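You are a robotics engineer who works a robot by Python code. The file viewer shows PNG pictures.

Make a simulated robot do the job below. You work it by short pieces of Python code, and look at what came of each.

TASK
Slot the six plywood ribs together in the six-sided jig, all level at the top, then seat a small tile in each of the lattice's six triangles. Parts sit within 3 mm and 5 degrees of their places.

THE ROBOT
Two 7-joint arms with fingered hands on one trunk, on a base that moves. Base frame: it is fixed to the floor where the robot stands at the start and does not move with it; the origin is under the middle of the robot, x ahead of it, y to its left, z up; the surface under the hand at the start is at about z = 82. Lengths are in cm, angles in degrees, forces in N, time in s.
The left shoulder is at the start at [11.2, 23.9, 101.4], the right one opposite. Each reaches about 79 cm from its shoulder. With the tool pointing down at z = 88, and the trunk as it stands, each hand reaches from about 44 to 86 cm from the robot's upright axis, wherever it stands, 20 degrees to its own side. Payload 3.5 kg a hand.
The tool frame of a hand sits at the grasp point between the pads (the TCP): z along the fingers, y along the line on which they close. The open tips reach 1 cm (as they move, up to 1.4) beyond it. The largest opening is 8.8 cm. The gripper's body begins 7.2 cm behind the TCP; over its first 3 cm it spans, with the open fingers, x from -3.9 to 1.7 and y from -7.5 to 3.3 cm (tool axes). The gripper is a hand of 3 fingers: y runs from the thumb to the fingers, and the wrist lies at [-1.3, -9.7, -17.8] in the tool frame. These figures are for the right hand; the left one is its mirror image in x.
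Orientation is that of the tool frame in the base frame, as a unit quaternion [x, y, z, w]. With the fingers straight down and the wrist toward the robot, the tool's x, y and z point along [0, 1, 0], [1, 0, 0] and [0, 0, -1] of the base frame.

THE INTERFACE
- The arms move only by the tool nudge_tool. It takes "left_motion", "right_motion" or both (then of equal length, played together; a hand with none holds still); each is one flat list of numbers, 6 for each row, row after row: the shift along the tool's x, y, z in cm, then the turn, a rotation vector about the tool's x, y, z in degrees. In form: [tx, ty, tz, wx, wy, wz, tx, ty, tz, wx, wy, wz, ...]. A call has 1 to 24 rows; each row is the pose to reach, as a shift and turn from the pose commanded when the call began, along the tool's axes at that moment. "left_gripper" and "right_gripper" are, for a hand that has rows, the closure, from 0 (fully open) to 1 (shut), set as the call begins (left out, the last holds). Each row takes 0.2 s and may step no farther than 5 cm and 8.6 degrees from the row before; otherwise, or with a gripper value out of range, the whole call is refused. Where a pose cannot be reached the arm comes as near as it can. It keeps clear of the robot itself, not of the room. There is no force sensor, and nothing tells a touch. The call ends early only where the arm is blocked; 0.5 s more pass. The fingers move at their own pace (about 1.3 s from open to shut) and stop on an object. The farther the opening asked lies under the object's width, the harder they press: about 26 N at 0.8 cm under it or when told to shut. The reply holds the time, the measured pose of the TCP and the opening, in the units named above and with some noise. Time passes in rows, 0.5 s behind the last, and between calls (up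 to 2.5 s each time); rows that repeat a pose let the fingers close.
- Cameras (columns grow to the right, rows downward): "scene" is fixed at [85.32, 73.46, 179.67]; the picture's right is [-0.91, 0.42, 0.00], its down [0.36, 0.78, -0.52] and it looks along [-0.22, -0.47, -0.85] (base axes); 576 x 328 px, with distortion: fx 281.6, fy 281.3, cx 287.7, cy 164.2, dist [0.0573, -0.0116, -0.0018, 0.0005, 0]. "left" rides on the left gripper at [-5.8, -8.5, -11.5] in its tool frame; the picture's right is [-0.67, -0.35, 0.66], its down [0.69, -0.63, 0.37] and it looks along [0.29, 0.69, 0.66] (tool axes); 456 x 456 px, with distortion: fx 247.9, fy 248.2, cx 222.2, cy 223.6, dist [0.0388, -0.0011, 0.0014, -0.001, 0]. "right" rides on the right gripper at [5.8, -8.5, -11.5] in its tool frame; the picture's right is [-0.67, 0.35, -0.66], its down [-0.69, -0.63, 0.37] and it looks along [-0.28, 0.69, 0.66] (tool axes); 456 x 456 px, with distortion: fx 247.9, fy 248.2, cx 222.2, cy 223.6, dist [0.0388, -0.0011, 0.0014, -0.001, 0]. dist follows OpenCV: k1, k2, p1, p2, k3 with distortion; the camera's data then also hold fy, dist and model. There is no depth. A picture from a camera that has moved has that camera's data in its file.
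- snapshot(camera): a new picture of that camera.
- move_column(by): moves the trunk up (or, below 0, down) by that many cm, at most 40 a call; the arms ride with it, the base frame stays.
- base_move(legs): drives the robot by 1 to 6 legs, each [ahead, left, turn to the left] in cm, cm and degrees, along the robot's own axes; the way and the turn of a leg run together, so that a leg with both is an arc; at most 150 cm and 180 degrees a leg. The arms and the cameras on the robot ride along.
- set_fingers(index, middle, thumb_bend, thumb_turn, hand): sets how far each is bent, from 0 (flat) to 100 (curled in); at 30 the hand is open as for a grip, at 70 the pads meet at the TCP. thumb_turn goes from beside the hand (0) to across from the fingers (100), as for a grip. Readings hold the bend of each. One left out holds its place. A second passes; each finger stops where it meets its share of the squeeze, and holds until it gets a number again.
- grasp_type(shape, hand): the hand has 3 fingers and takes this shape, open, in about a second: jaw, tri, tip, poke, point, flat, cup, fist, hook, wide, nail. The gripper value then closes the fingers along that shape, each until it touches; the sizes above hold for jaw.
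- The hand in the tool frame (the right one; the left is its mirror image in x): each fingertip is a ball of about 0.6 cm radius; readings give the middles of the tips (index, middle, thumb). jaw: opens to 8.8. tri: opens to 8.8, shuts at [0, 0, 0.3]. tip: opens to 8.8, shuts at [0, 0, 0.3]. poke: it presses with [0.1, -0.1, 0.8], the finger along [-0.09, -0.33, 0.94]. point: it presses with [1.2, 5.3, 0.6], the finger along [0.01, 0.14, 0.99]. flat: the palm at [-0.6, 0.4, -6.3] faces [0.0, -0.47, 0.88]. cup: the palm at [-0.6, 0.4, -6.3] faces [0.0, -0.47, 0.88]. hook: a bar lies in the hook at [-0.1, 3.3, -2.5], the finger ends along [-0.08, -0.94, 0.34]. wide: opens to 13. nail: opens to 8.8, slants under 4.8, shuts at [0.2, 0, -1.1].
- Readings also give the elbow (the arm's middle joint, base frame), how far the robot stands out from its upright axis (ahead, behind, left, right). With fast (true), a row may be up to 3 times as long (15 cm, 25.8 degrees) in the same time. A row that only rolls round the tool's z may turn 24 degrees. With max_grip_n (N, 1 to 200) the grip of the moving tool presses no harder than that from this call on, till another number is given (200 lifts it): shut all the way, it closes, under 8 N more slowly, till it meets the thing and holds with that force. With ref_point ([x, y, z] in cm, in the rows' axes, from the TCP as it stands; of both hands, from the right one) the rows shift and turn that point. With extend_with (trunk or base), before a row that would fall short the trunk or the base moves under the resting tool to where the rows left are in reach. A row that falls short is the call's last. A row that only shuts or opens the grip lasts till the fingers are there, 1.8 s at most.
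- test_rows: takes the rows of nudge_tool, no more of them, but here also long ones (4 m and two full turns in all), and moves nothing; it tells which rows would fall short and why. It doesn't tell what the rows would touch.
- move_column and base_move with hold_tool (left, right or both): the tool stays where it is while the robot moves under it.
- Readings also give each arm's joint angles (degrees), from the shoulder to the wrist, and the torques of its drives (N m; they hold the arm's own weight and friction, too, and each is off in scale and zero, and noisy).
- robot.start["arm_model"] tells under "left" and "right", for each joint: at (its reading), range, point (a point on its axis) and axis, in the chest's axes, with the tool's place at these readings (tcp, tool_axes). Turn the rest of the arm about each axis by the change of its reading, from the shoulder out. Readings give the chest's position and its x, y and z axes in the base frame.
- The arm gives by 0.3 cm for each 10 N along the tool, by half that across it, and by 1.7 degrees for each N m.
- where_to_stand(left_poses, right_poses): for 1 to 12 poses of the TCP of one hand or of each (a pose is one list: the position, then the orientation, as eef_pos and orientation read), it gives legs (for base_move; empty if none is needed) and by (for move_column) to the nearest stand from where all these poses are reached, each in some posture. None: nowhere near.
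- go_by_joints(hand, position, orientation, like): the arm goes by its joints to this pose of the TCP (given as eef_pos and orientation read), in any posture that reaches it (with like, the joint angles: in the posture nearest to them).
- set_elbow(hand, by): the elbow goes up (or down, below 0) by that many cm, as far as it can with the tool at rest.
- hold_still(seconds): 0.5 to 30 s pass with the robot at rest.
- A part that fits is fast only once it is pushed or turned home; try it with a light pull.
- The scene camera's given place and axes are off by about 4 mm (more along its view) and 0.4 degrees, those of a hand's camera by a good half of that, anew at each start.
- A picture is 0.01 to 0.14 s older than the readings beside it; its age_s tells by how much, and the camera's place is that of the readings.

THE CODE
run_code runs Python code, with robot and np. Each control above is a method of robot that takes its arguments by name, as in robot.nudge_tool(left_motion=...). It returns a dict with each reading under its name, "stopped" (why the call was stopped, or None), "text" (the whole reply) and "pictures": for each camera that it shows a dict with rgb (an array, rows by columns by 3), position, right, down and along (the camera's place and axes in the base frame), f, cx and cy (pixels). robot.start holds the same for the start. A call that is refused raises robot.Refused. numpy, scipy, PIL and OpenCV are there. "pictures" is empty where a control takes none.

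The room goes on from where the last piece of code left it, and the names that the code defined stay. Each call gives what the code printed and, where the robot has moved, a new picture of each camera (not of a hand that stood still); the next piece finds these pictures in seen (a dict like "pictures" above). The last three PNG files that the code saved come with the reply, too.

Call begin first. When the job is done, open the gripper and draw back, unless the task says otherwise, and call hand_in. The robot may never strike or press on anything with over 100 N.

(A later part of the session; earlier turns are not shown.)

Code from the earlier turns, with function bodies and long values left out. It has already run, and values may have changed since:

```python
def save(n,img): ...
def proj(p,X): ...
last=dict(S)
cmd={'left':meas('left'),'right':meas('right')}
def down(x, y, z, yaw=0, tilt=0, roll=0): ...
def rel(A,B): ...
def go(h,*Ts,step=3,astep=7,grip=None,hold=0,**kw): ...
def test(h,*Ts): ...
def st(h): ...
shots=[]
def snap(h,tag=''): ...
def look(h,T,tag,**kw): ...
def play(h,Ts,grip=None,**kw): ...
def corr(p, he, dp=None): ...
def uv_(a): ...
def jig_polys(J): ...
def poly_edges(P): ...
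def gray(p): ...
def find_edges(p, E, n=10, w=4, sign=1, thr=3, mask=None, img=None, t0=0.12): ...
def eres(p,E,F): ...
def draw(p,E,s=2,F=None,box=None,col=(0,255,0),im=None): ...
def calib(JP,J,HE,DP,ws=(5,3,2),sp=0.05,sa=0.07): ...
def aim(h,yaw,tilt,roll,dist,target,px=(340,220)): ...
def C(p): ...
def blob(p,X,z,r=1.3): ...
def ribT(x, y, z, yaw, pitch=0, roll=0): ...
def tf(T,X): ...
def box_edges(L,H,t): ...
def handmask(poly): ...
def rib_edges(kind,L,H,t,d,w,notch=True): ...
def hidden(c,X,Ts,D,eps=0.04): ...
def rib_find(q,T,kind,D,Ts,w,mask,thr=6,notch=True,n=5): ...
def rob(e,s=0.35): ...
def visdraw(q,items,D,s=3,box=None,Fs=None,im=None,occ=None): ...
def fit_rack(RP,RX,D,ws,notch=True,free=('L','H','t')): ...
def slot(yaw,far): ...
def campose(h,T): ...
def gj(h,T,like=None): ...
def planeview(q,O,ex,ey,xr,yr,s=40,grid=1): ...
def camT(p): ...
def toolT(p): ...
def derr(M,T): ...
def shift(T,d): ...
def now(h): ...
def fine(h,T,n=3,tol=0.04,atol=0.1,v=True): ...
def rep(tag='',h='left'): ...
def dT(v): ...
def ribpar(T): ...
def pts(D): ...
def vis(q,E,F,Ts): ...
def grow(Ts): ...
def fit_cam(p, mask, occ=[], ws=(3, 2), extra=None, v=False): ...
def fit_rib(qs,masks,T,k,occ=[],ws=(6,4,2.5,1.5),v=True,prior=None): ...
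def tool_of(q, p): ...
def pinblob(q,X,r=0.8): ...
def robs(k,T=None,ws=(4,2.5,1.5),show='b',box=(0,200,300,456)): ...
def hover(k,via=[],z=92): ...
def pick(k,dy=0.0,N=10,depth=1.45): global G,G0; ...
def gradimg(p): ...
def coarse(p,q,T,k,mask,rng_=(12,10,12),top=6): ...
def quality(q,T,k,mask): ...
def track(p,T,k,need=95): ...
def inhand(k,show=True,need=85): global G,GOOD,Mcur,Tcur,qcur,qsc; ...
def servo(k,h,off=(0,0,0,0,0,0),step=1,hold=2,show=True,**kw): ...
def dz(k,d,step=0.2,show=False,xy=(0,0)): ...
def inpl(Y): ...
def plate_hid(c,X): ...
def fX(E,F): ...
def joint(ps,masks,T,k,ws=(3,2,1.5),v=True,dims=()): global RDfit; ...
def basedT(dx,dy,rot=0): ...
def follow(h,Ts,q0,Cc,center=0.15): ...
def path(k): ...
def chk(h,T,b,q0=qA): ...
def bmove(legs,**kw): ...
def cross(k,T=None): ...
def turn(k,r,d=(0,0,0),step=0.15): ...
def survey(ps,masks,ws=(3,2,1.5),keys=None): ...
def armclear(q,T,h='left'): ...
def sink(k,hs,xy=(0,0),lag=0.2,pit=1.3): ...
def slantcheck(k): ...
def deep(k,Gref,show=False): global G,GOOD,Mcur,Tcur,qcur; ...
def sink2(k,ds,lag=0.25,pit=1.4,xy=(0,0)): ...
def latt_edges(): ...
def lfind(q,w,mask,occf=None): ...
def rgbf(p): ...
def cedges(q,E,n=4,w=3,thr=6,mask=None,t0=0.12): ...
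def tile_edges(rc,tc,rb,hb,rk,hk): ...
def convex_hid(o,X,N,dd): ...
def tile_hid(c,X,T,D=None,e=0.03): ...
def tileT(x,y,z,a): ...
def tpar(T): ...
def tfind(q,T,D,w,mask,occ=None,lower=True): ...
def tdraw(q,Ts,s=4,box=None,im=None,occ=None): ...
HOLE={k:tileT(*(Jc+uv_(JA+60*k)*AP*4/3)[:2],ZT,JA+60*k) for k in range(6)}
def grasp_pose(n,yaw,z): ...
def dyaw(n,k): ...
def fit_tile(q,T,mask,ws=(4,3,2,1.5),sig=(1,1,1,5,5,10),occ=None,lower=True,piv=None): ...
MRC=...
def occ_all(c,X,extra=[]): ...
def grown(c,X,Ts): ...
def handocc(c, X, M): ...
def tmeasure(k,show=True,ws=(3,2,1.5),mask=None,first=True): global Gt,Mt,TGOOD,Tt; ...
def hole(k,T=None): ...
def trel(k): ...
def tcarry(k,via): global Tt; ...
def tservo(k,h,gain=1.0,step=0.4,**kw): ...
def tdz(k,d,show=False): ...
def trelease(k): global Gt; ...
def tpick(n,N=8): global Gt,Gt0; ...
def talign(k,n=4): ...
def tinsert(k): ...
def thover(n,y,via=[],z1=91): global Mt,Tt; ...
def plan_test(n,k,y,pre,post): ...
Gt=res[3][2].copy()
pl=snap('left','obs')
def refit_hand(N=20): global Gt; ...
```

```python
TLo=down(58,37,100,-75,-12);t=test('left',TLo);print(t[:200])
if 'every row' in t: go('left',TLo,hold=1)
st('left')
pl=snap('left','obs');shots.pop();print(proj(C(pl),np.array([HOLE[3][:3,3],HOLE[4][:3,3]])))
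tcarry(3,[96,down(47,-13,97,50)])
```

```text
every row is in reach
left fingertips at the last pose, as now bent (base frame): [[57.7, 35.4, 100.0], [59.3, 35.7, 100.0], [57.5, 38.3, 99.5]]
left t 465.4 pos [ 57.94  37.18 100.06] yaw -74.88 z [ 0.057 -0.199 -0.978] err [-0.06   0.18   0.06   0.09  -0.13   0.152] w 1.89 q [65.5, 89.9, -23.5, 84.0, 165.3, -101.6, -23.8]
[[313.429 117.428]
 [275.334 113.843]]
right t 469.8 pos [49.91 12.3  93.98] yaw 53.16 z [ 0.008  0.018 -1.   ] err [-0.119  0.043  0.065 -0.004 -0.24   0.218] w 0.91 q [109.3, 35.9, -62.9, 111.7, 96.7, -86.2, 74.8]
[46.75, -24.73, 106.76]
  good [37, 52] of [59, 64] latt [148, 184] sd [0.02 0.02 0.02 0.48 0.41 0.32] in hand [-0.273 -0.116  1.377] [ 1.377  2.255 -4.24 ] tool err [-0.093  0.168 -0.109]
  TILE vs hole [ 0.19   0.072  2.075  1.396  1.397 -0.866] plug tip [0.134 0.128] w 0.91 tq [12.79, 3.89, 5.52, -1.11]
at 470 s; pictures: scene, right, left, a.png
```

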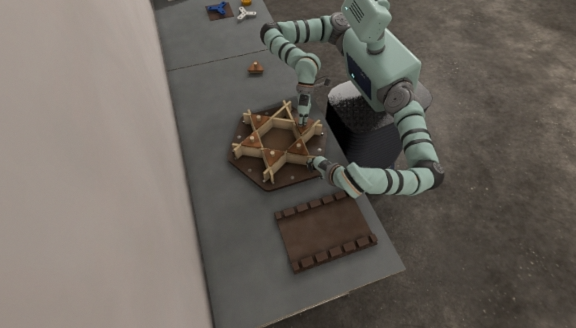

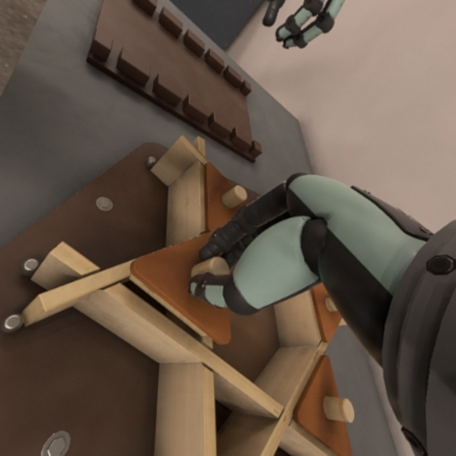

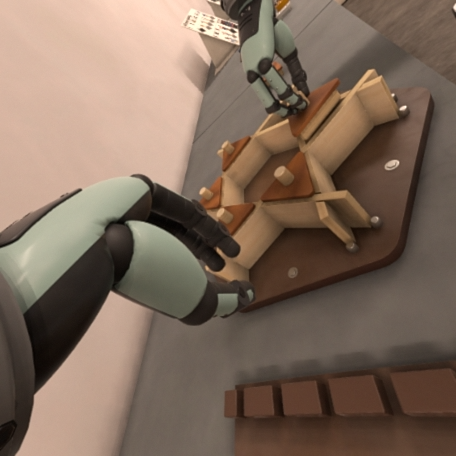

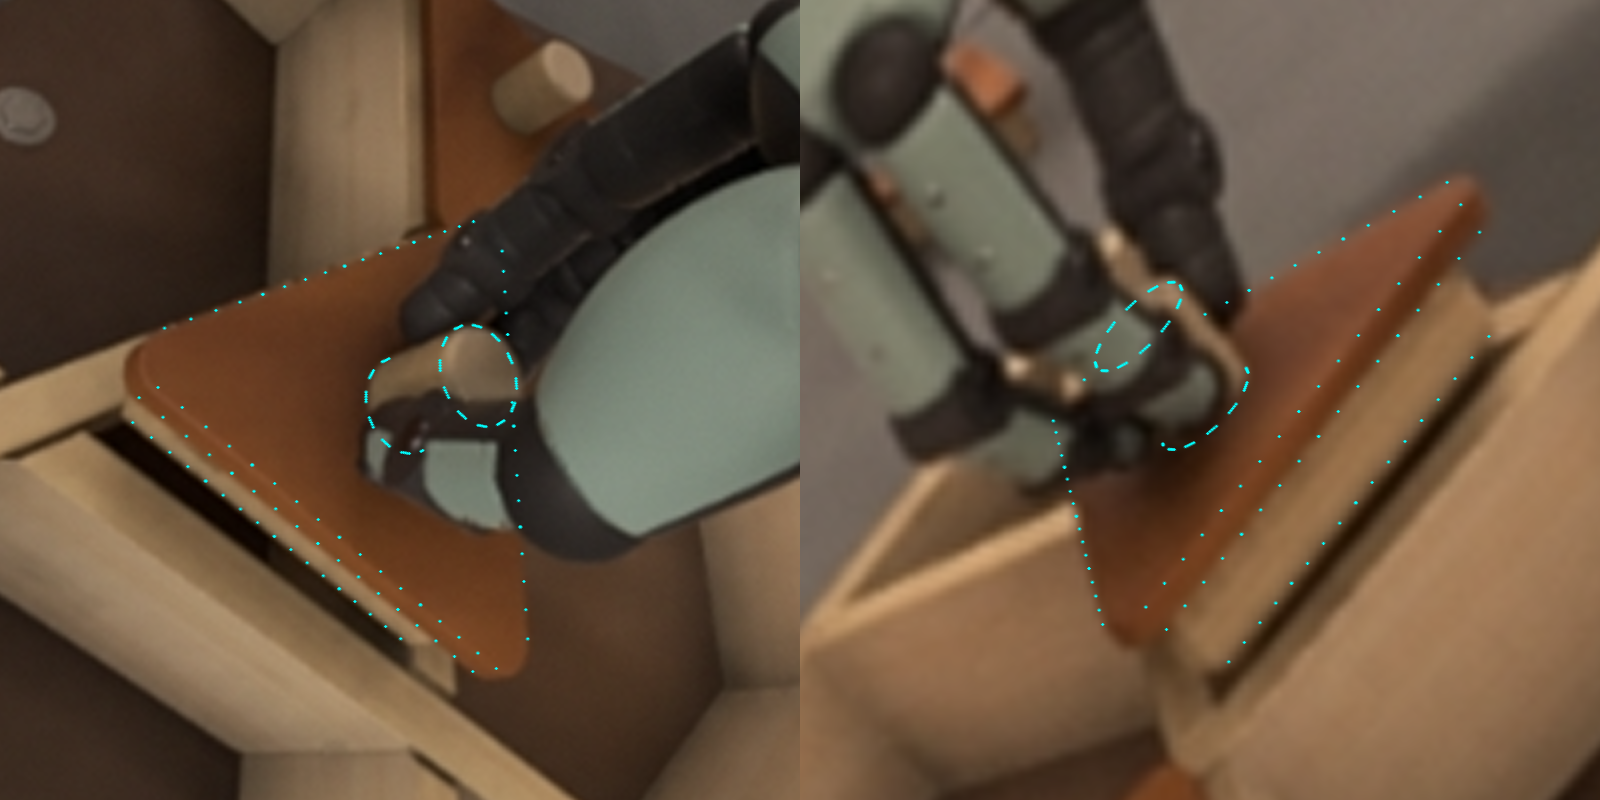

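```python
ok=talign(3);print('aligned',ok)
if ok: ok=tinsert(3);print('seated',ok)
```

```text
good [36, 48] of [56, 61] latt [136, 189] sd [0.02 0.02 0.03 0.53 0.43 0.31] in hand [-0.277 -0.12   1.414] [ 1.368  1.707 -3.674] tool err [-0.138  0.158 -0.015]
  TILE vs hole [0.006 0.031 2.088 0.853 0.031 0.536] plug tip [0.005 0.065] w 0.91 tq [12.88, 3.06, 5.43, -1.33]
aligned True
  good [16, 35] of [34, 51] latt [134, 176] sd [0.02 0.02 0.03 0.66 0.78 0.53] in hand [-0.268 -0.14   1.368] [ 1.736  2.434 -7.429] tool err [-0.109  0.168  0.012]
  TILE vs hole [ 0.01   0.021  1.46   1.166  0.751 -3.202] plug tip [-0.019  0.068] w 0.91 tq [13.38, 3.76, 5.5, -0.85]
  good [24, 41] of [48, 52] latt [141, 176] sd [0.02 0.02 0.02 0.48 0.72 0.46] in hand [-0.277 -0.14   1.344] [ 1.187  1.424 -4.341] tool err [-0.159  0.125  0.05 ]
  TILE vs hole [-0.056  0.027  0.823  0.593 -0.238 -0.134] plug tip [-0.046  0.05 ] w 0.91 tq [13.18, 3.43, 5.41, -1.07]
  good [29, 35] of [47, 50] latt [139, 168] sd [0.02 0.02 0.03 0.61 0.83 0.37] in hand [-0.29  -0.158  1.256] [ 0.469  0.872 -3.917] tool err [-0.105  0.167  0.202]
  TILE vs hole [-0.009 -0.003  0.019 -0.044 -0.935  0.329] plug tip [ 0.029 -0.005] w 0.87 tq [11.17, 2.75, 3.96, -1.12]
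torque drop 2.01
seated True
at 475 s; pictures: scene, right, a.png
```

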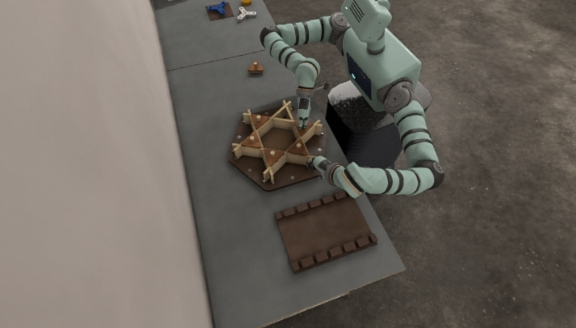

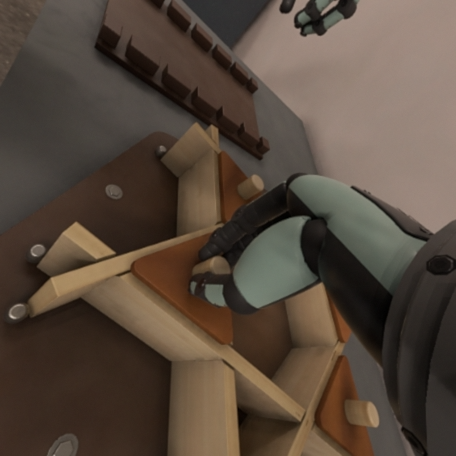

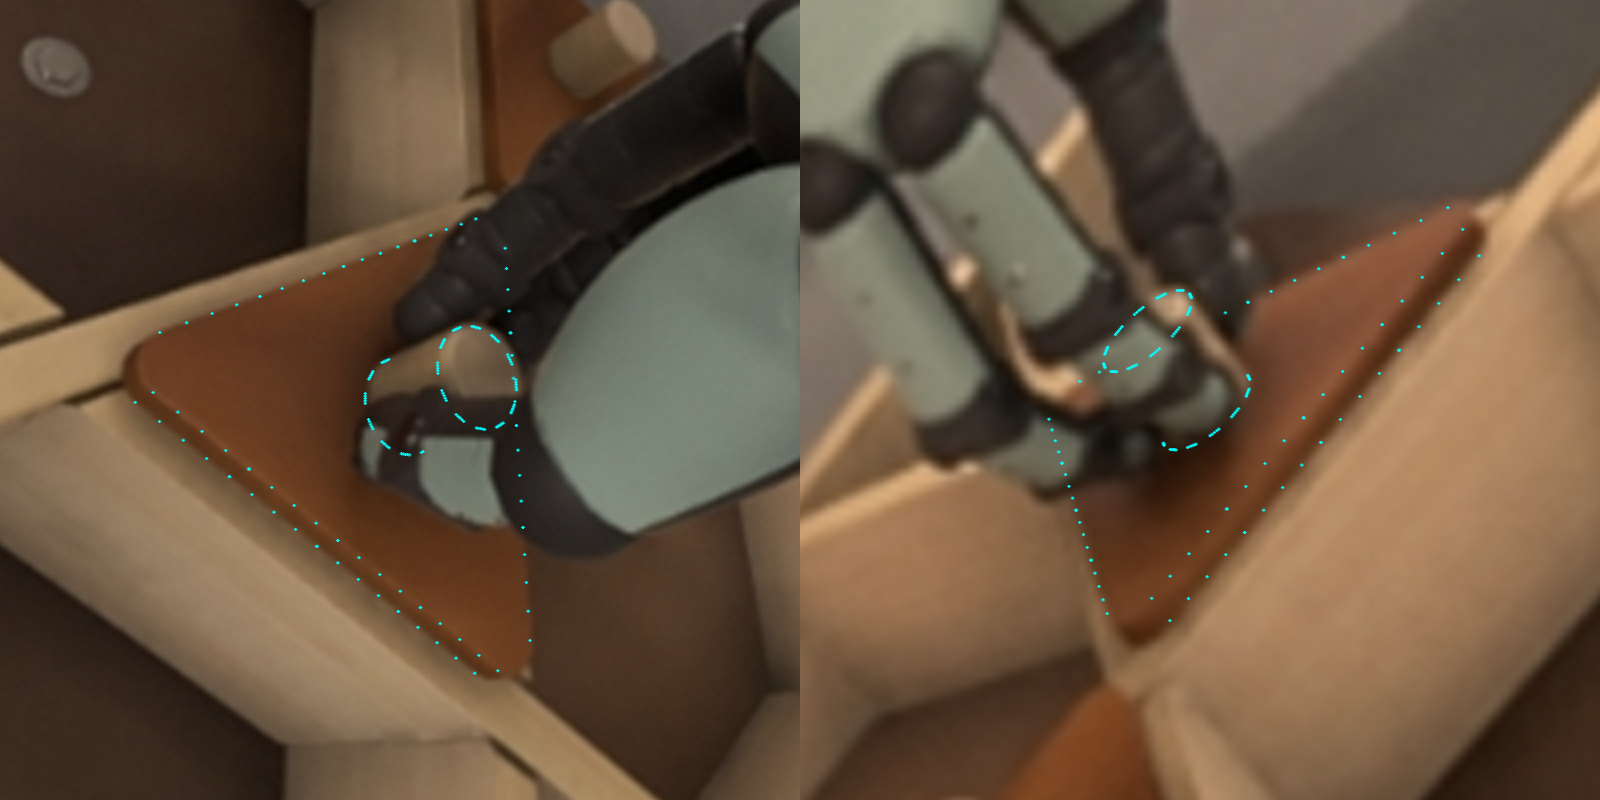

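```python
trelease(3)
for y in (15,25,35,45):
    print('f',y,dyaw('f',4),plan_test('f',4,y,[down(54,-20,97.5,y)],[down(53,-18,97,y)])[:200])
```

```text
good [57, 65] of [83, 97] latt [173, 177] sd [0.02 0.02 0.02 0.49 0.56 0.43] in hand [-0.357 -0.331  5.316] [-0.405  2.296 -5.36 ] tool err [-0.116  0.148  0.18 ]
  TILE vs hole [-0.057 -0.093  0.083 -0.998  0.508 -1.179] plug tip [-0.078 -0.133] w 3.4 tq [12.61, 3.75, 5.2, -1.48]
f 15 -11.350810067367547 every row is in reach
right fingertips at the last pose, as now bent (base frame): [[56.5, 3.2, 97.2], [56.6, 1.8, 97.1], [51.7, 2.4, 97.3]]
f 25 -11.350810067367547 every row is in reach
right fingertips at the last pose, as now bent (base frame): [[56.3, 3.6, 97.2], [56.7, 2.3, 97.1], [51.8, 2.0, 97.3]]
f 35 -11.350810067367547 every row is in reach
right fingertips at the last pose, as now bent (base frame): [[56.1, 4.0, 97.2], [56.7, 2.7, 97.1], [51.9, 1.6, 97.3]]
f 45 -11.350810067367547 every row is in reach
right fingertips at the last pose, as now bent (base frame): [[55.8, 4.3, 97.2], [56.6, 3.1, 97.1], [52.1, 1.2, 97.3]]
at 479 s; pictures: scene, right, a.png
```

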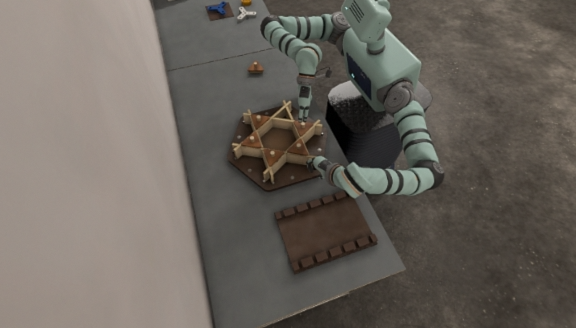

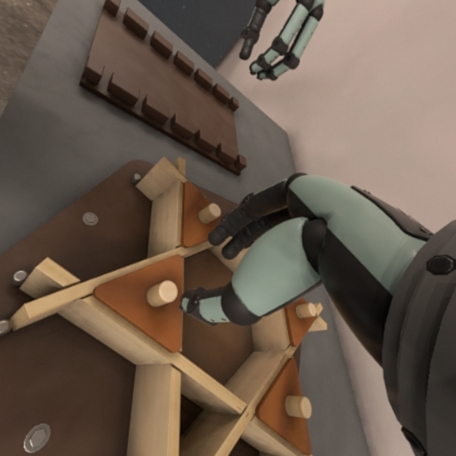

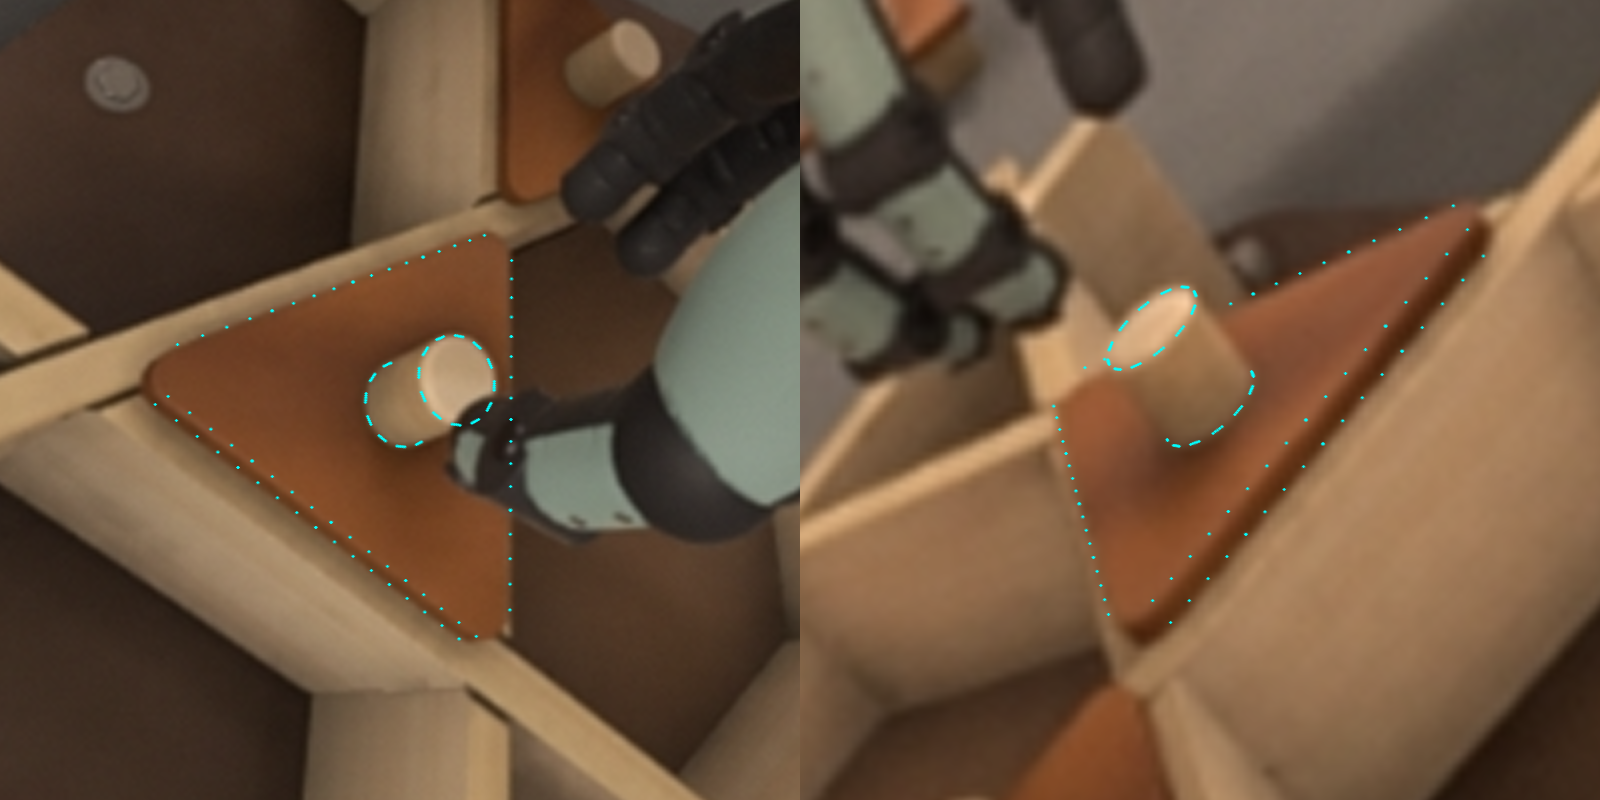

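```python
thover('f',35,[down(54,-20,97.5,35)],z1=92);print(last['right_elbow'])
```

```text
right t 483.5 pos [ 51.87 -35.23  89.06] yaw 35.13 z [ 0.004  0.003 -1.   ] err [-0.249  0.101  0.06   0.15  -0.207  0.128] w 3.4 q [66.7, 118.4, -56.9, 118.8, 134.0, -45.0, -10.4]
[ 52.17  -35.3    84.444   5.575  -0.008  -0.003] [ 52.246 -35.425  84.42    5.731   0.      0.   ] 76 98 [0.032 0.012 0.054 0.098 0.098 0.284] tool err [-0.136  0.04  -0.065  0.214 -0.197  0.237]
[17.35, -49.59, 113.64]
at 484 s; pictures: scene, right, a.png
```

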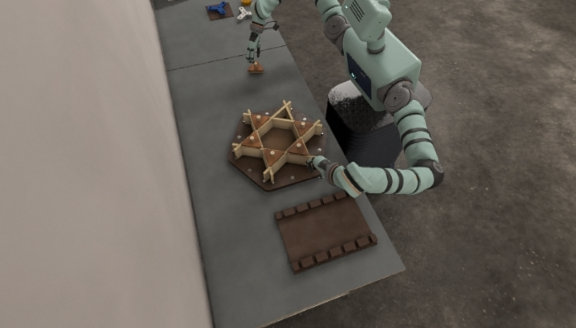

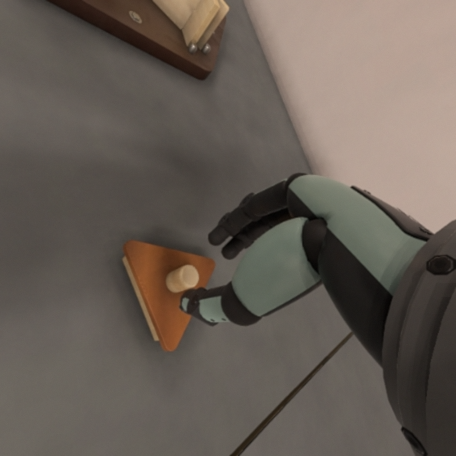

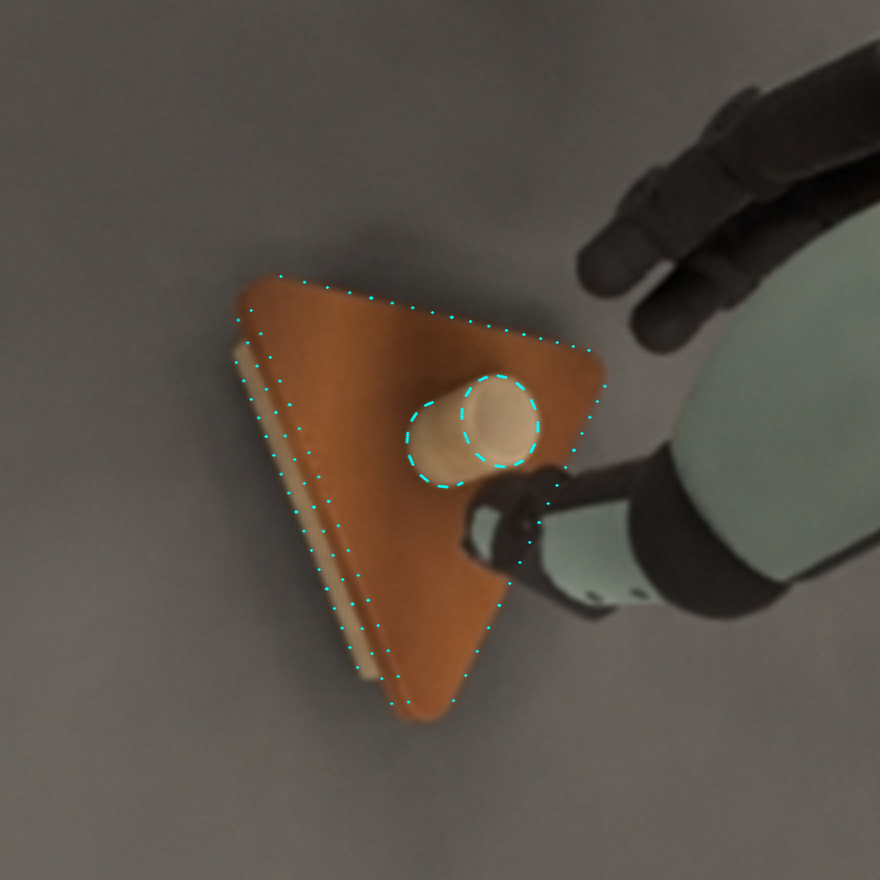

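```python
try: tpick('f')
except AssertionError: print('weak fit')
refit_hand()
```

```text
0.97 [[0.47, 0.86, 0.3], [-1.05, 0.89, 0.38], [0.0, -1.29, 0.21]]
0.97 [[0.47, 0.86, 0.3], [-1.05, 0.89, 0.38], [0.0, -1.29, 0.21]]
in hand [-0.212 -0.037  1.341] [-1.197  0.954 -2.903] 41 60
46 60 [-0.2  -0.07  1.29] [-1.511  0.652 -3.169]
46 59 [-0.2   -0.076  1.285] [-1.171  0.496 -2.998]
46 59 [-0.185 -0.104  1.229] [-2.12   0.495 -3.526]
46 60 [-0.194 -0.084  1.266] [-1.501  0.622 -3.157]
45 57 [-0.207 -0.08   1.289] [ 0.326  0.418 -2.067]
at 490 s; pictures: scene, right, b.png
```

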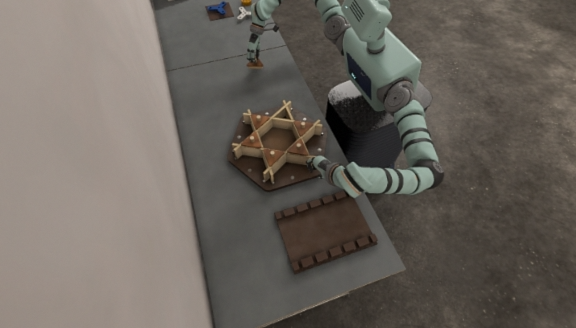

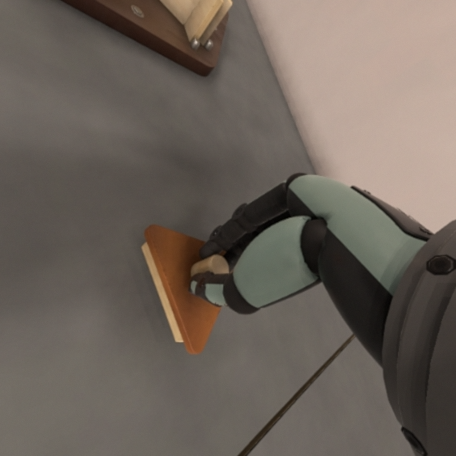

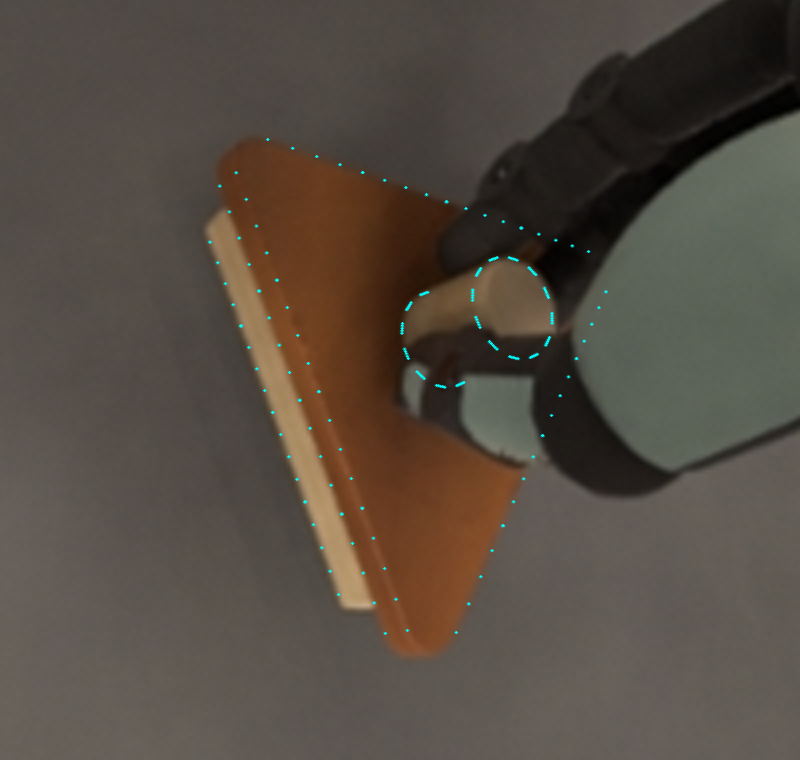

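```python
tcarry(4,[93,down(53,-18,97,30)])
```

```text
right t 494.4 pos [54.19  2.63 94.14] yaw 27.47 z [ 0.017  0.032 -0.999] err [-0.091 -0.08   0.095  0.244  0.035  0.286] w 1.03 q [106.3, 49.6, -62.3, 119.7, 96.7, -97.1, 97.5]
[45.0, -32.26, 107.69]
  good [41, 54] of [56, 80] latt [153, 197] sd [0.02 0.02 0.03 1.   0.49 0.73] in hand [-0.24  -0.106  1.311] [-0.733  2.597 -5.422] tool err [-0.081  0.006  0.097]
  TILE vs hole [-0.088 -0.046  2.473  1.066  1.98  -1.828] plug tip [-0.166 -0.002] w 1.03 tq [12.16, 3.28, 5.28, -1.48]
at 494 s; pictures: scene, right, a.png
```

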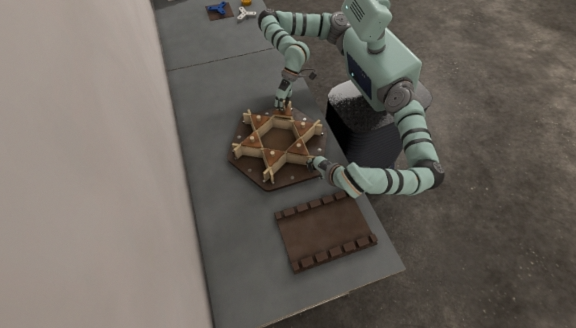

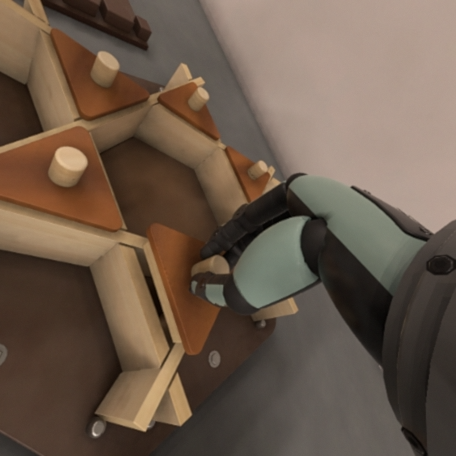

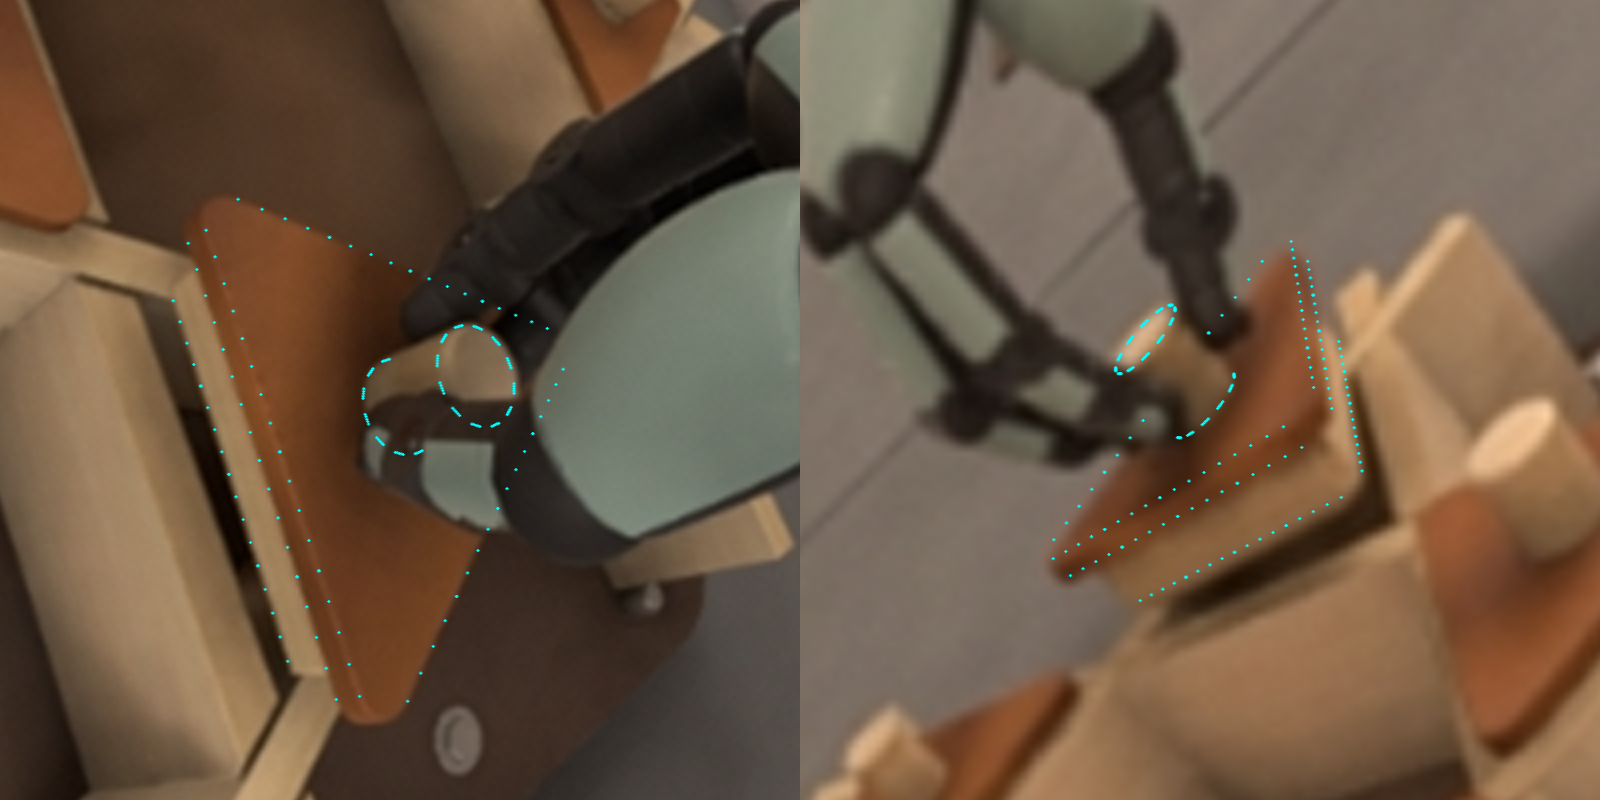

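```python
ok=talign(4);print('aligned',ok)
if ok: ok=tinsert(4);print('seated',ok)
```

```text
good [34, 46] of [53, 73] latt [139, 186] sd [0.02 0.02 0.03 0.73 0.47 0.59] in hand [-0.282 -0.039  1.418] [-0.815  3.741 -5.525] tool err [-0.135  0.066  0.113]
  TILE vs hole [ 0.029  0.045  1.943  0.322  2.001 -0.577] plug tip [-0.051  0.058] w 1.03 tq [12.84, 3.01, 5.16, -1.24]
aligned True
  good [29, 36] of [49, 60] latt [136, 182] sd [0.03 0.02 0.03 0.78 0.87 0.61] in hand [-0.264 -0.144  1.359] [-2.23   1.754 -5.421] tool err [-0.181  0.123  0.045]
  TILE vs hole [-0.118  0.051  1.23  -0.993 -0.197 -0.517] plug tip [-0.11   0.011] w 0.92 tq [12.4, 3.64, 5.18, -1.14]
  good [33, 39] of [48, 58] latt [131, 183] sd [0.03 0.02 0.03 0.79 0.96 0.52] in hand [-0.257 -0.129  1.25 ] [-2.468 -1.996 -4.749] tool err [-0.164  0.101 -0.027]
  TILE vs hole [-0.097  0.043  0.568 -1.057 -3.863  0.092] plug tip [0.058 0.001] w 0.95 tq [12.47, 3.73, 5.29, -0.93]
  good [22, 41] of [38, 49] latt [131, 183] sd [0.03 0.02 0.04 0.97 1.27 0.65] in hand [-0.272 -0.114  1.208] [-2.115 -2.085 -5.22 ] tool err [-0.073  0.108  0.233]
  TILE vs hole [ 0.015  0.053  0.082 -0.712 -4.036 -0.347] plug tip [0.177 0.024] w 0.96 tq [10.87, 2.73, 3.74, -1.44]
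torque drop 1.6000000000000014
seated True
at 499 s; pictures: scene, right, a.png
```

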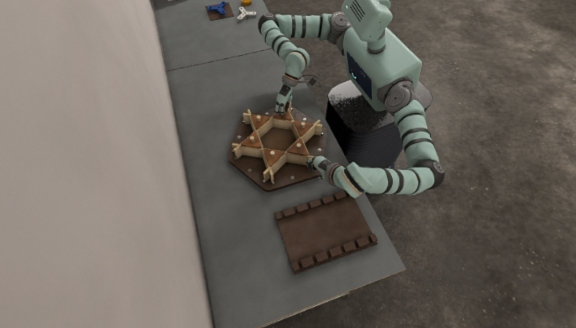

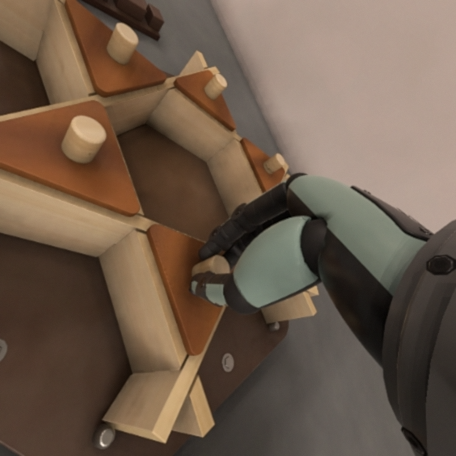

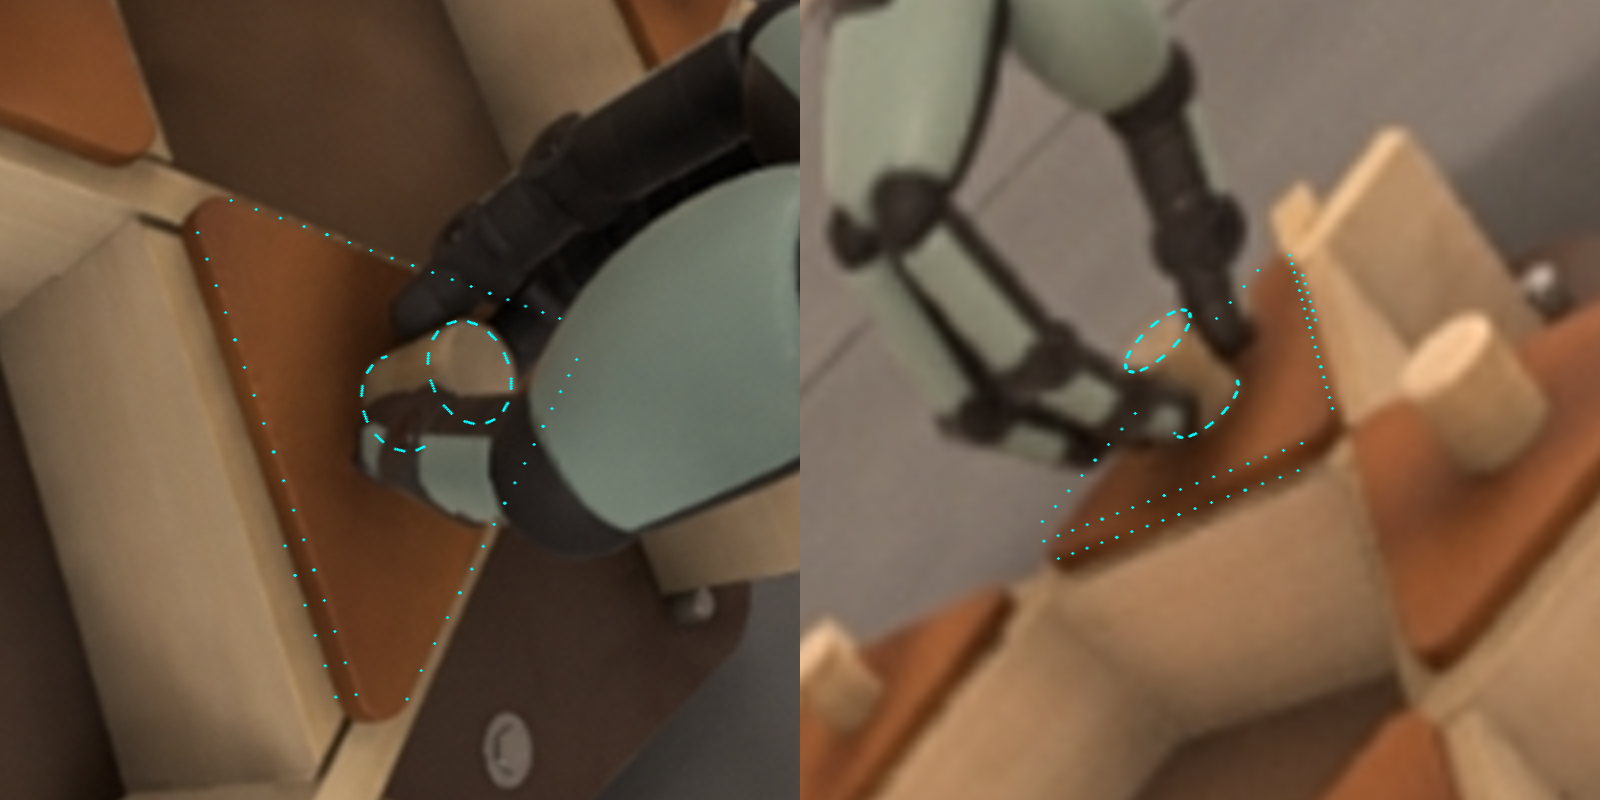

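```python
trelease(4)
```

```text
good [55, 57] of [76, 79] latt [147, 177] sd [0.02 0.02 0.03 0.6  0.65 0.48] in hand [-0.23  -0.284  5.114] [-1.558  2.131 -4.758] tool err [-0.101  0.097  0.041]
  TILE vs hole [-0.045  0.076  0.131 -0.343  0.352  0.098] plug tip [-0.059  0.062] w 3.51 tq [12.35, 3.3, 4.98, -1.46]
at 504 s; pictures: scene, right, a.png
```

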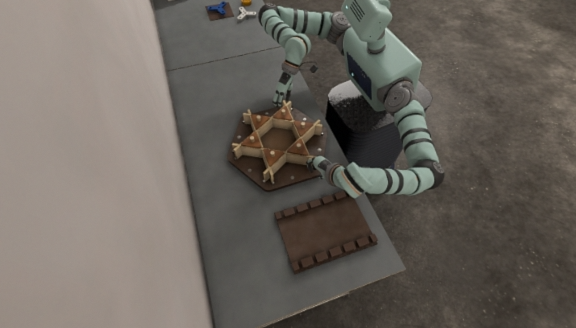

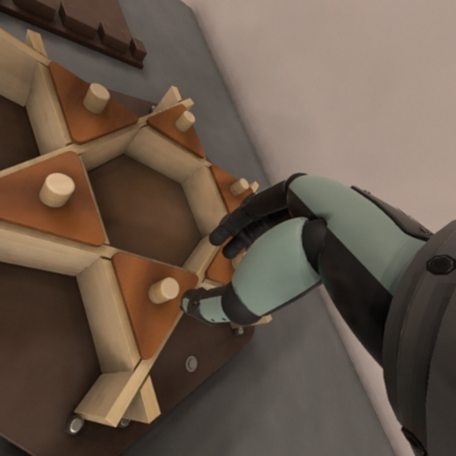

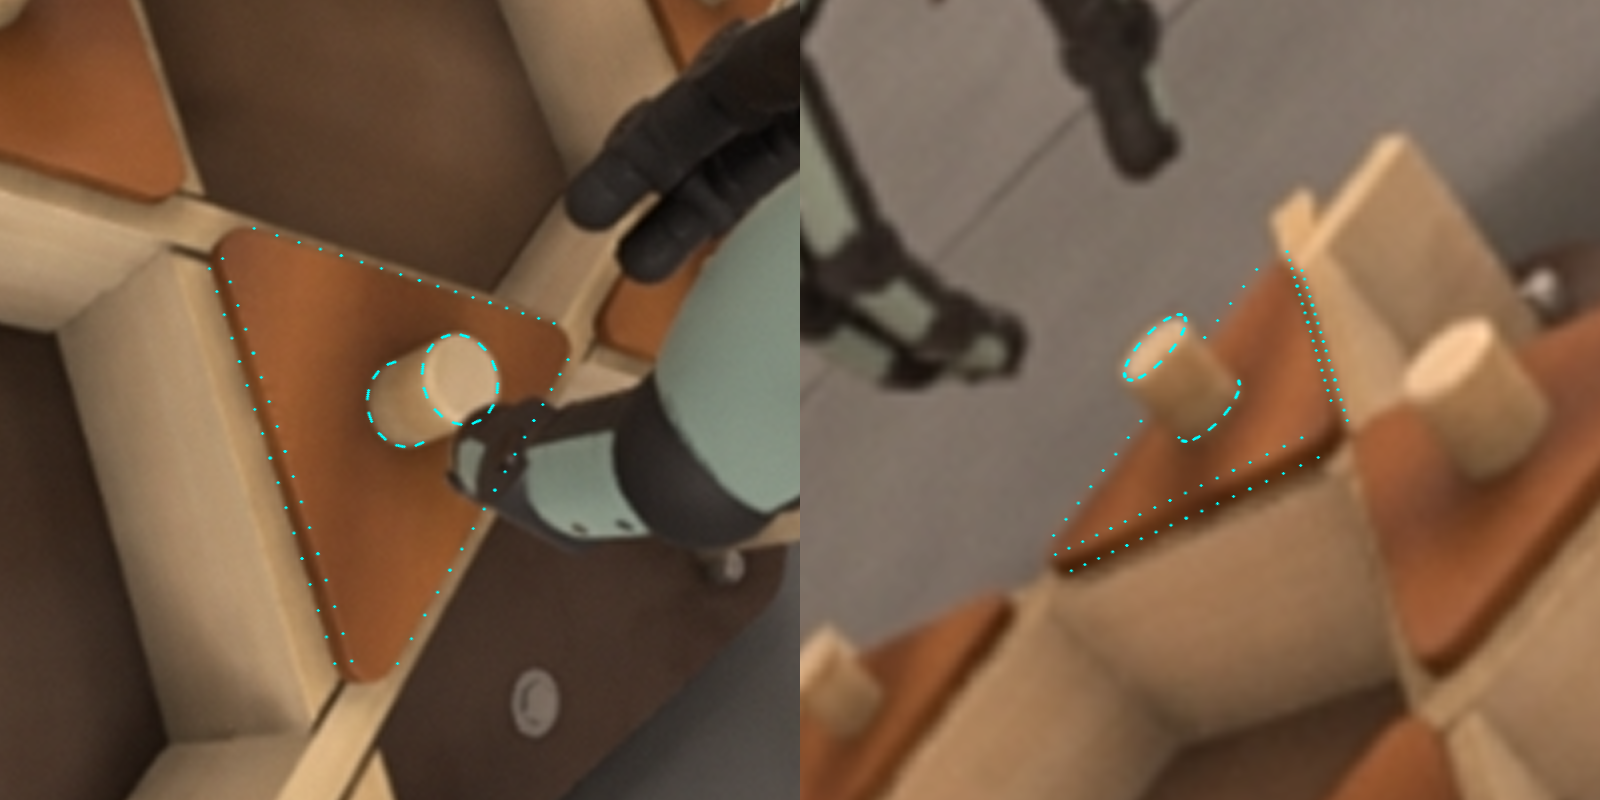

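```python
go('right',shift(cmd['right'],[0,0,3]),grip=0.0,hold=4);st('right')
ctr=np.mean([HOLE[k][:3,3] for k in HOLE],0);print(ctr)
VR=[]
for yaw,tilt,roll,dist in((27,0,0,30),(0,0,0,30),(60,0,0,30),(60,-25,0,32),(20,25,0,30),(40,-25,0,32),(80,0,0,32)):
    T=aim('right',yaw,tilt,roll,dist,ctr,(115,200));t=test('right',T);print(yaw,tilt,T[:3,3],tf(T,[5.8,-8.5,-11.5]),t[:110].replace('\n',' '));VR.append(T)
VL=[]
for yaw,tilt,roll,dist in((-75,-12,0,32),(-40,0,0,32),(-60,-25,0,32),(-20,0,0,32)):
    T=aim('left',yaw,tilt,roll,dist,ctr,(330,200));t=test('left',T);print(yaw,tilt,T[:3,3],tf(T,[-5.8,-8.5,-11.5]),t[:110].replace('\n',' '));VL.append(T)
```

```text
right t 504.7 pos [ 54.21   2.86 100.52] yaw 28.91 z [ 0.035  0.024 -0.999] err [-0.137  0.115  0.02   0.475  0.11   0.06 ] w 8.33 q [114.1, 50.4, -59.2, 115.1, 106.8, -100.6, 94.2]
[60.386 10.983 90.35 ]
27 0 [ 56.685   0.446 103.86 ] [ 46.478   1.755 115.36 ] every row is in reach right fingertips at the last pose, as now bent (base frame): [[60.7, 3.2, 103.7], [61.5,
0 0 [ 52.305   3.275 103.86 ] [ 43.805   9.075 115.36 ] every row is in reach right fingertips at the last pose, as now bent (base frame): [[57.1, 3.8, 103.7], [57.2,
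60 0 [ 63.021   0.13  103.86 ] [ 53.748  -4.331 115.36 ] every row is in reach right fingertips at the last pose, as now bent (base frame): [[64.9, 4.7, 103.7], [66.3,
60 -25 [ 59.797  -5.693 100.222] [ 48.493 -13.674 107.052] every row is in reach right fingertips at the last pose, as now bent (base frame): [[61.5, -1.5, 102.2], [62.9
20 25 [ 61.505   3.187 106.01 ] [ 56.85    7.665 120.024] every row is in reach right fingertips at the last pose, as now bent (base frame): [[65.3, 5.2, 103.8], [65.8,
40 -25 [ 54.129  -4.487 100.222] [ 40.777  -8.119 107.052] every row is in reach right fingertips at the last pose, as now bent (base frame): [[57.2, -1.2, 102.2], [58.3
80 0 [ 66.501   0.579 105.525] [ 59.313  -6.784 117.025] every row is in reach right fingertips at the last pose, as now bent (base frame): [[66.7, 5.5, 105.4], [68.2,
-75 -12 [ 64.684  24.744 103.27 ] [ 56.311  33.583 112.751] every row is in reach left fingertips at the last pose, as now bent (base frame): [[64.4, 23.2, 103.3], [65.9,
-40 0 [ 58.275  22.823 105.52 ] [ 48.036  23.844 117.02 ] every row is in reach left fingertips at the last pose, as now bent (base frame): [[58.9, 21.4, 105.2], [60.0,
-60 -25 [ 59.679  27.634 100.199] [ 48.374  35.615 107.029] every row is in reach left fingertips at the last pose, as now bent (base frame): [[59.8, 26.1, 100.5], [61.2,
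-20 0 [ 54.353  21.387 105.52 ] [ 44.382  18.844 117.02 ] every row is in reach left fingertips at the last pose, as now bent (base frame): [[55.4, 20.3, 105.2], [56.0,
at 505 s; pictures: scene, right
```

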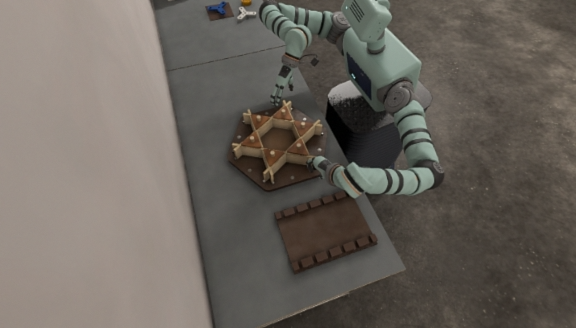

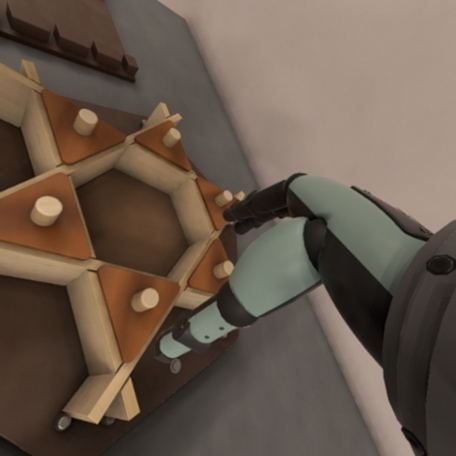

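```python
FS=[]
for i in (0,4,2,3):
    t=test('right',VR[i])
    if 'every row' in t: FS.append(look('right',VR[i],'fin%d'%i))
TRp=down(55,-22,102,35);t=test('right',TRp);print(t[:80])
if 'every row' in t: go('right',TRp)
go('left',cmd['left'],grip=0.0,hold=4)
for i in (2,0,1):
    t=test('left',VL[i])
    if 'every row' in t: FS.append(look('left',VL[i],'finL%d'%i))
print(len(FS))
ims=[p['rgb'] for p in FS]
while len(ims)%4: ims.append(np.zeros_like(ims[0]))
save('a.png',np.vstack([np.hstack(ims[:4]),np.hstack(ims[4:8])]))
```

```text
right t 505.8 pos [ 56.53   0.58 103.85] yaw 27.23 z [-0.002  0.001 -1.   ] err [-0.155  0.134 -0.01   0.06   0.098  0.228] w 8.72 q [117.0, 52.7, -58.1, 107.2, 114.4, -103.2, 87.7]
right t 508.3 pos [ 61.26   3.33 106.05] yaw 20.28 z [-0.397 -0.147 -0.906] err [-0.245  0.143  0.04  -0.02   0.054  0.276] w 8.72 q [129.3, 32.7, -69.9, 60.5, 142.4, -123.3, 81.0]
right t 510.4 pos [ 62.8    0.18 103.95] yaw 59.87 z [ 0.006  0.    -1.   ] err [-0.221  0.05   0.09   0.022 -0.362 -0.128] w 8.72 q [105.9, 44.3, -42.8, 85.1, 120.7, -102.0, 36.4]
right t 511.9 pos [ 59.68  -5.7  100.13] yaw 59.99 z [ 0.213  0.365 -0.906] err [-0.117 -0.007 -0.092 -0.033 -0.097 -0.059] w 8.72 q [73.4, 57.0, -20.9, 114.2, 105.2, -75.1, 25.7]
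every row is in reach
right fingertips at the last pose, as now bent (base frame
left t 521.2 pos [ 59.53  27.66 100.23] yaw -60.24 z [ 0.21  -0.364 -0.907] err [-0.149  0.026  0.031  0.149 -0.001 -0.204] w 8.19 q [53.5, 86.9, -11.9, 103.8, 143.0, -65.8, -14.6]
left t 522.7 pos [ 64.59  24.59 103.32] yaw -75.20 z [ 0.052 -0.202 -0.978] err [-0.094 -0.154  0.05  -0.048  0.046 -0.213] w 8.19 q [89.0, 69.4, -33.5, 77.8, 150.0, -101.5, -8.1]
left t 524.8 pos [ 58.18  22.71 105.57] yaw -40.20 z [-0.002  0.004 -1.   ] err [-0.095 -0.113  0.05   0.208  0.097 -0.202] w 8.19 q [100.7, 81.9, -44.6, 105.8, 131.2, -95.7, 42.7]
7
at 525 s; pictures: scene, right, left, a.png
```

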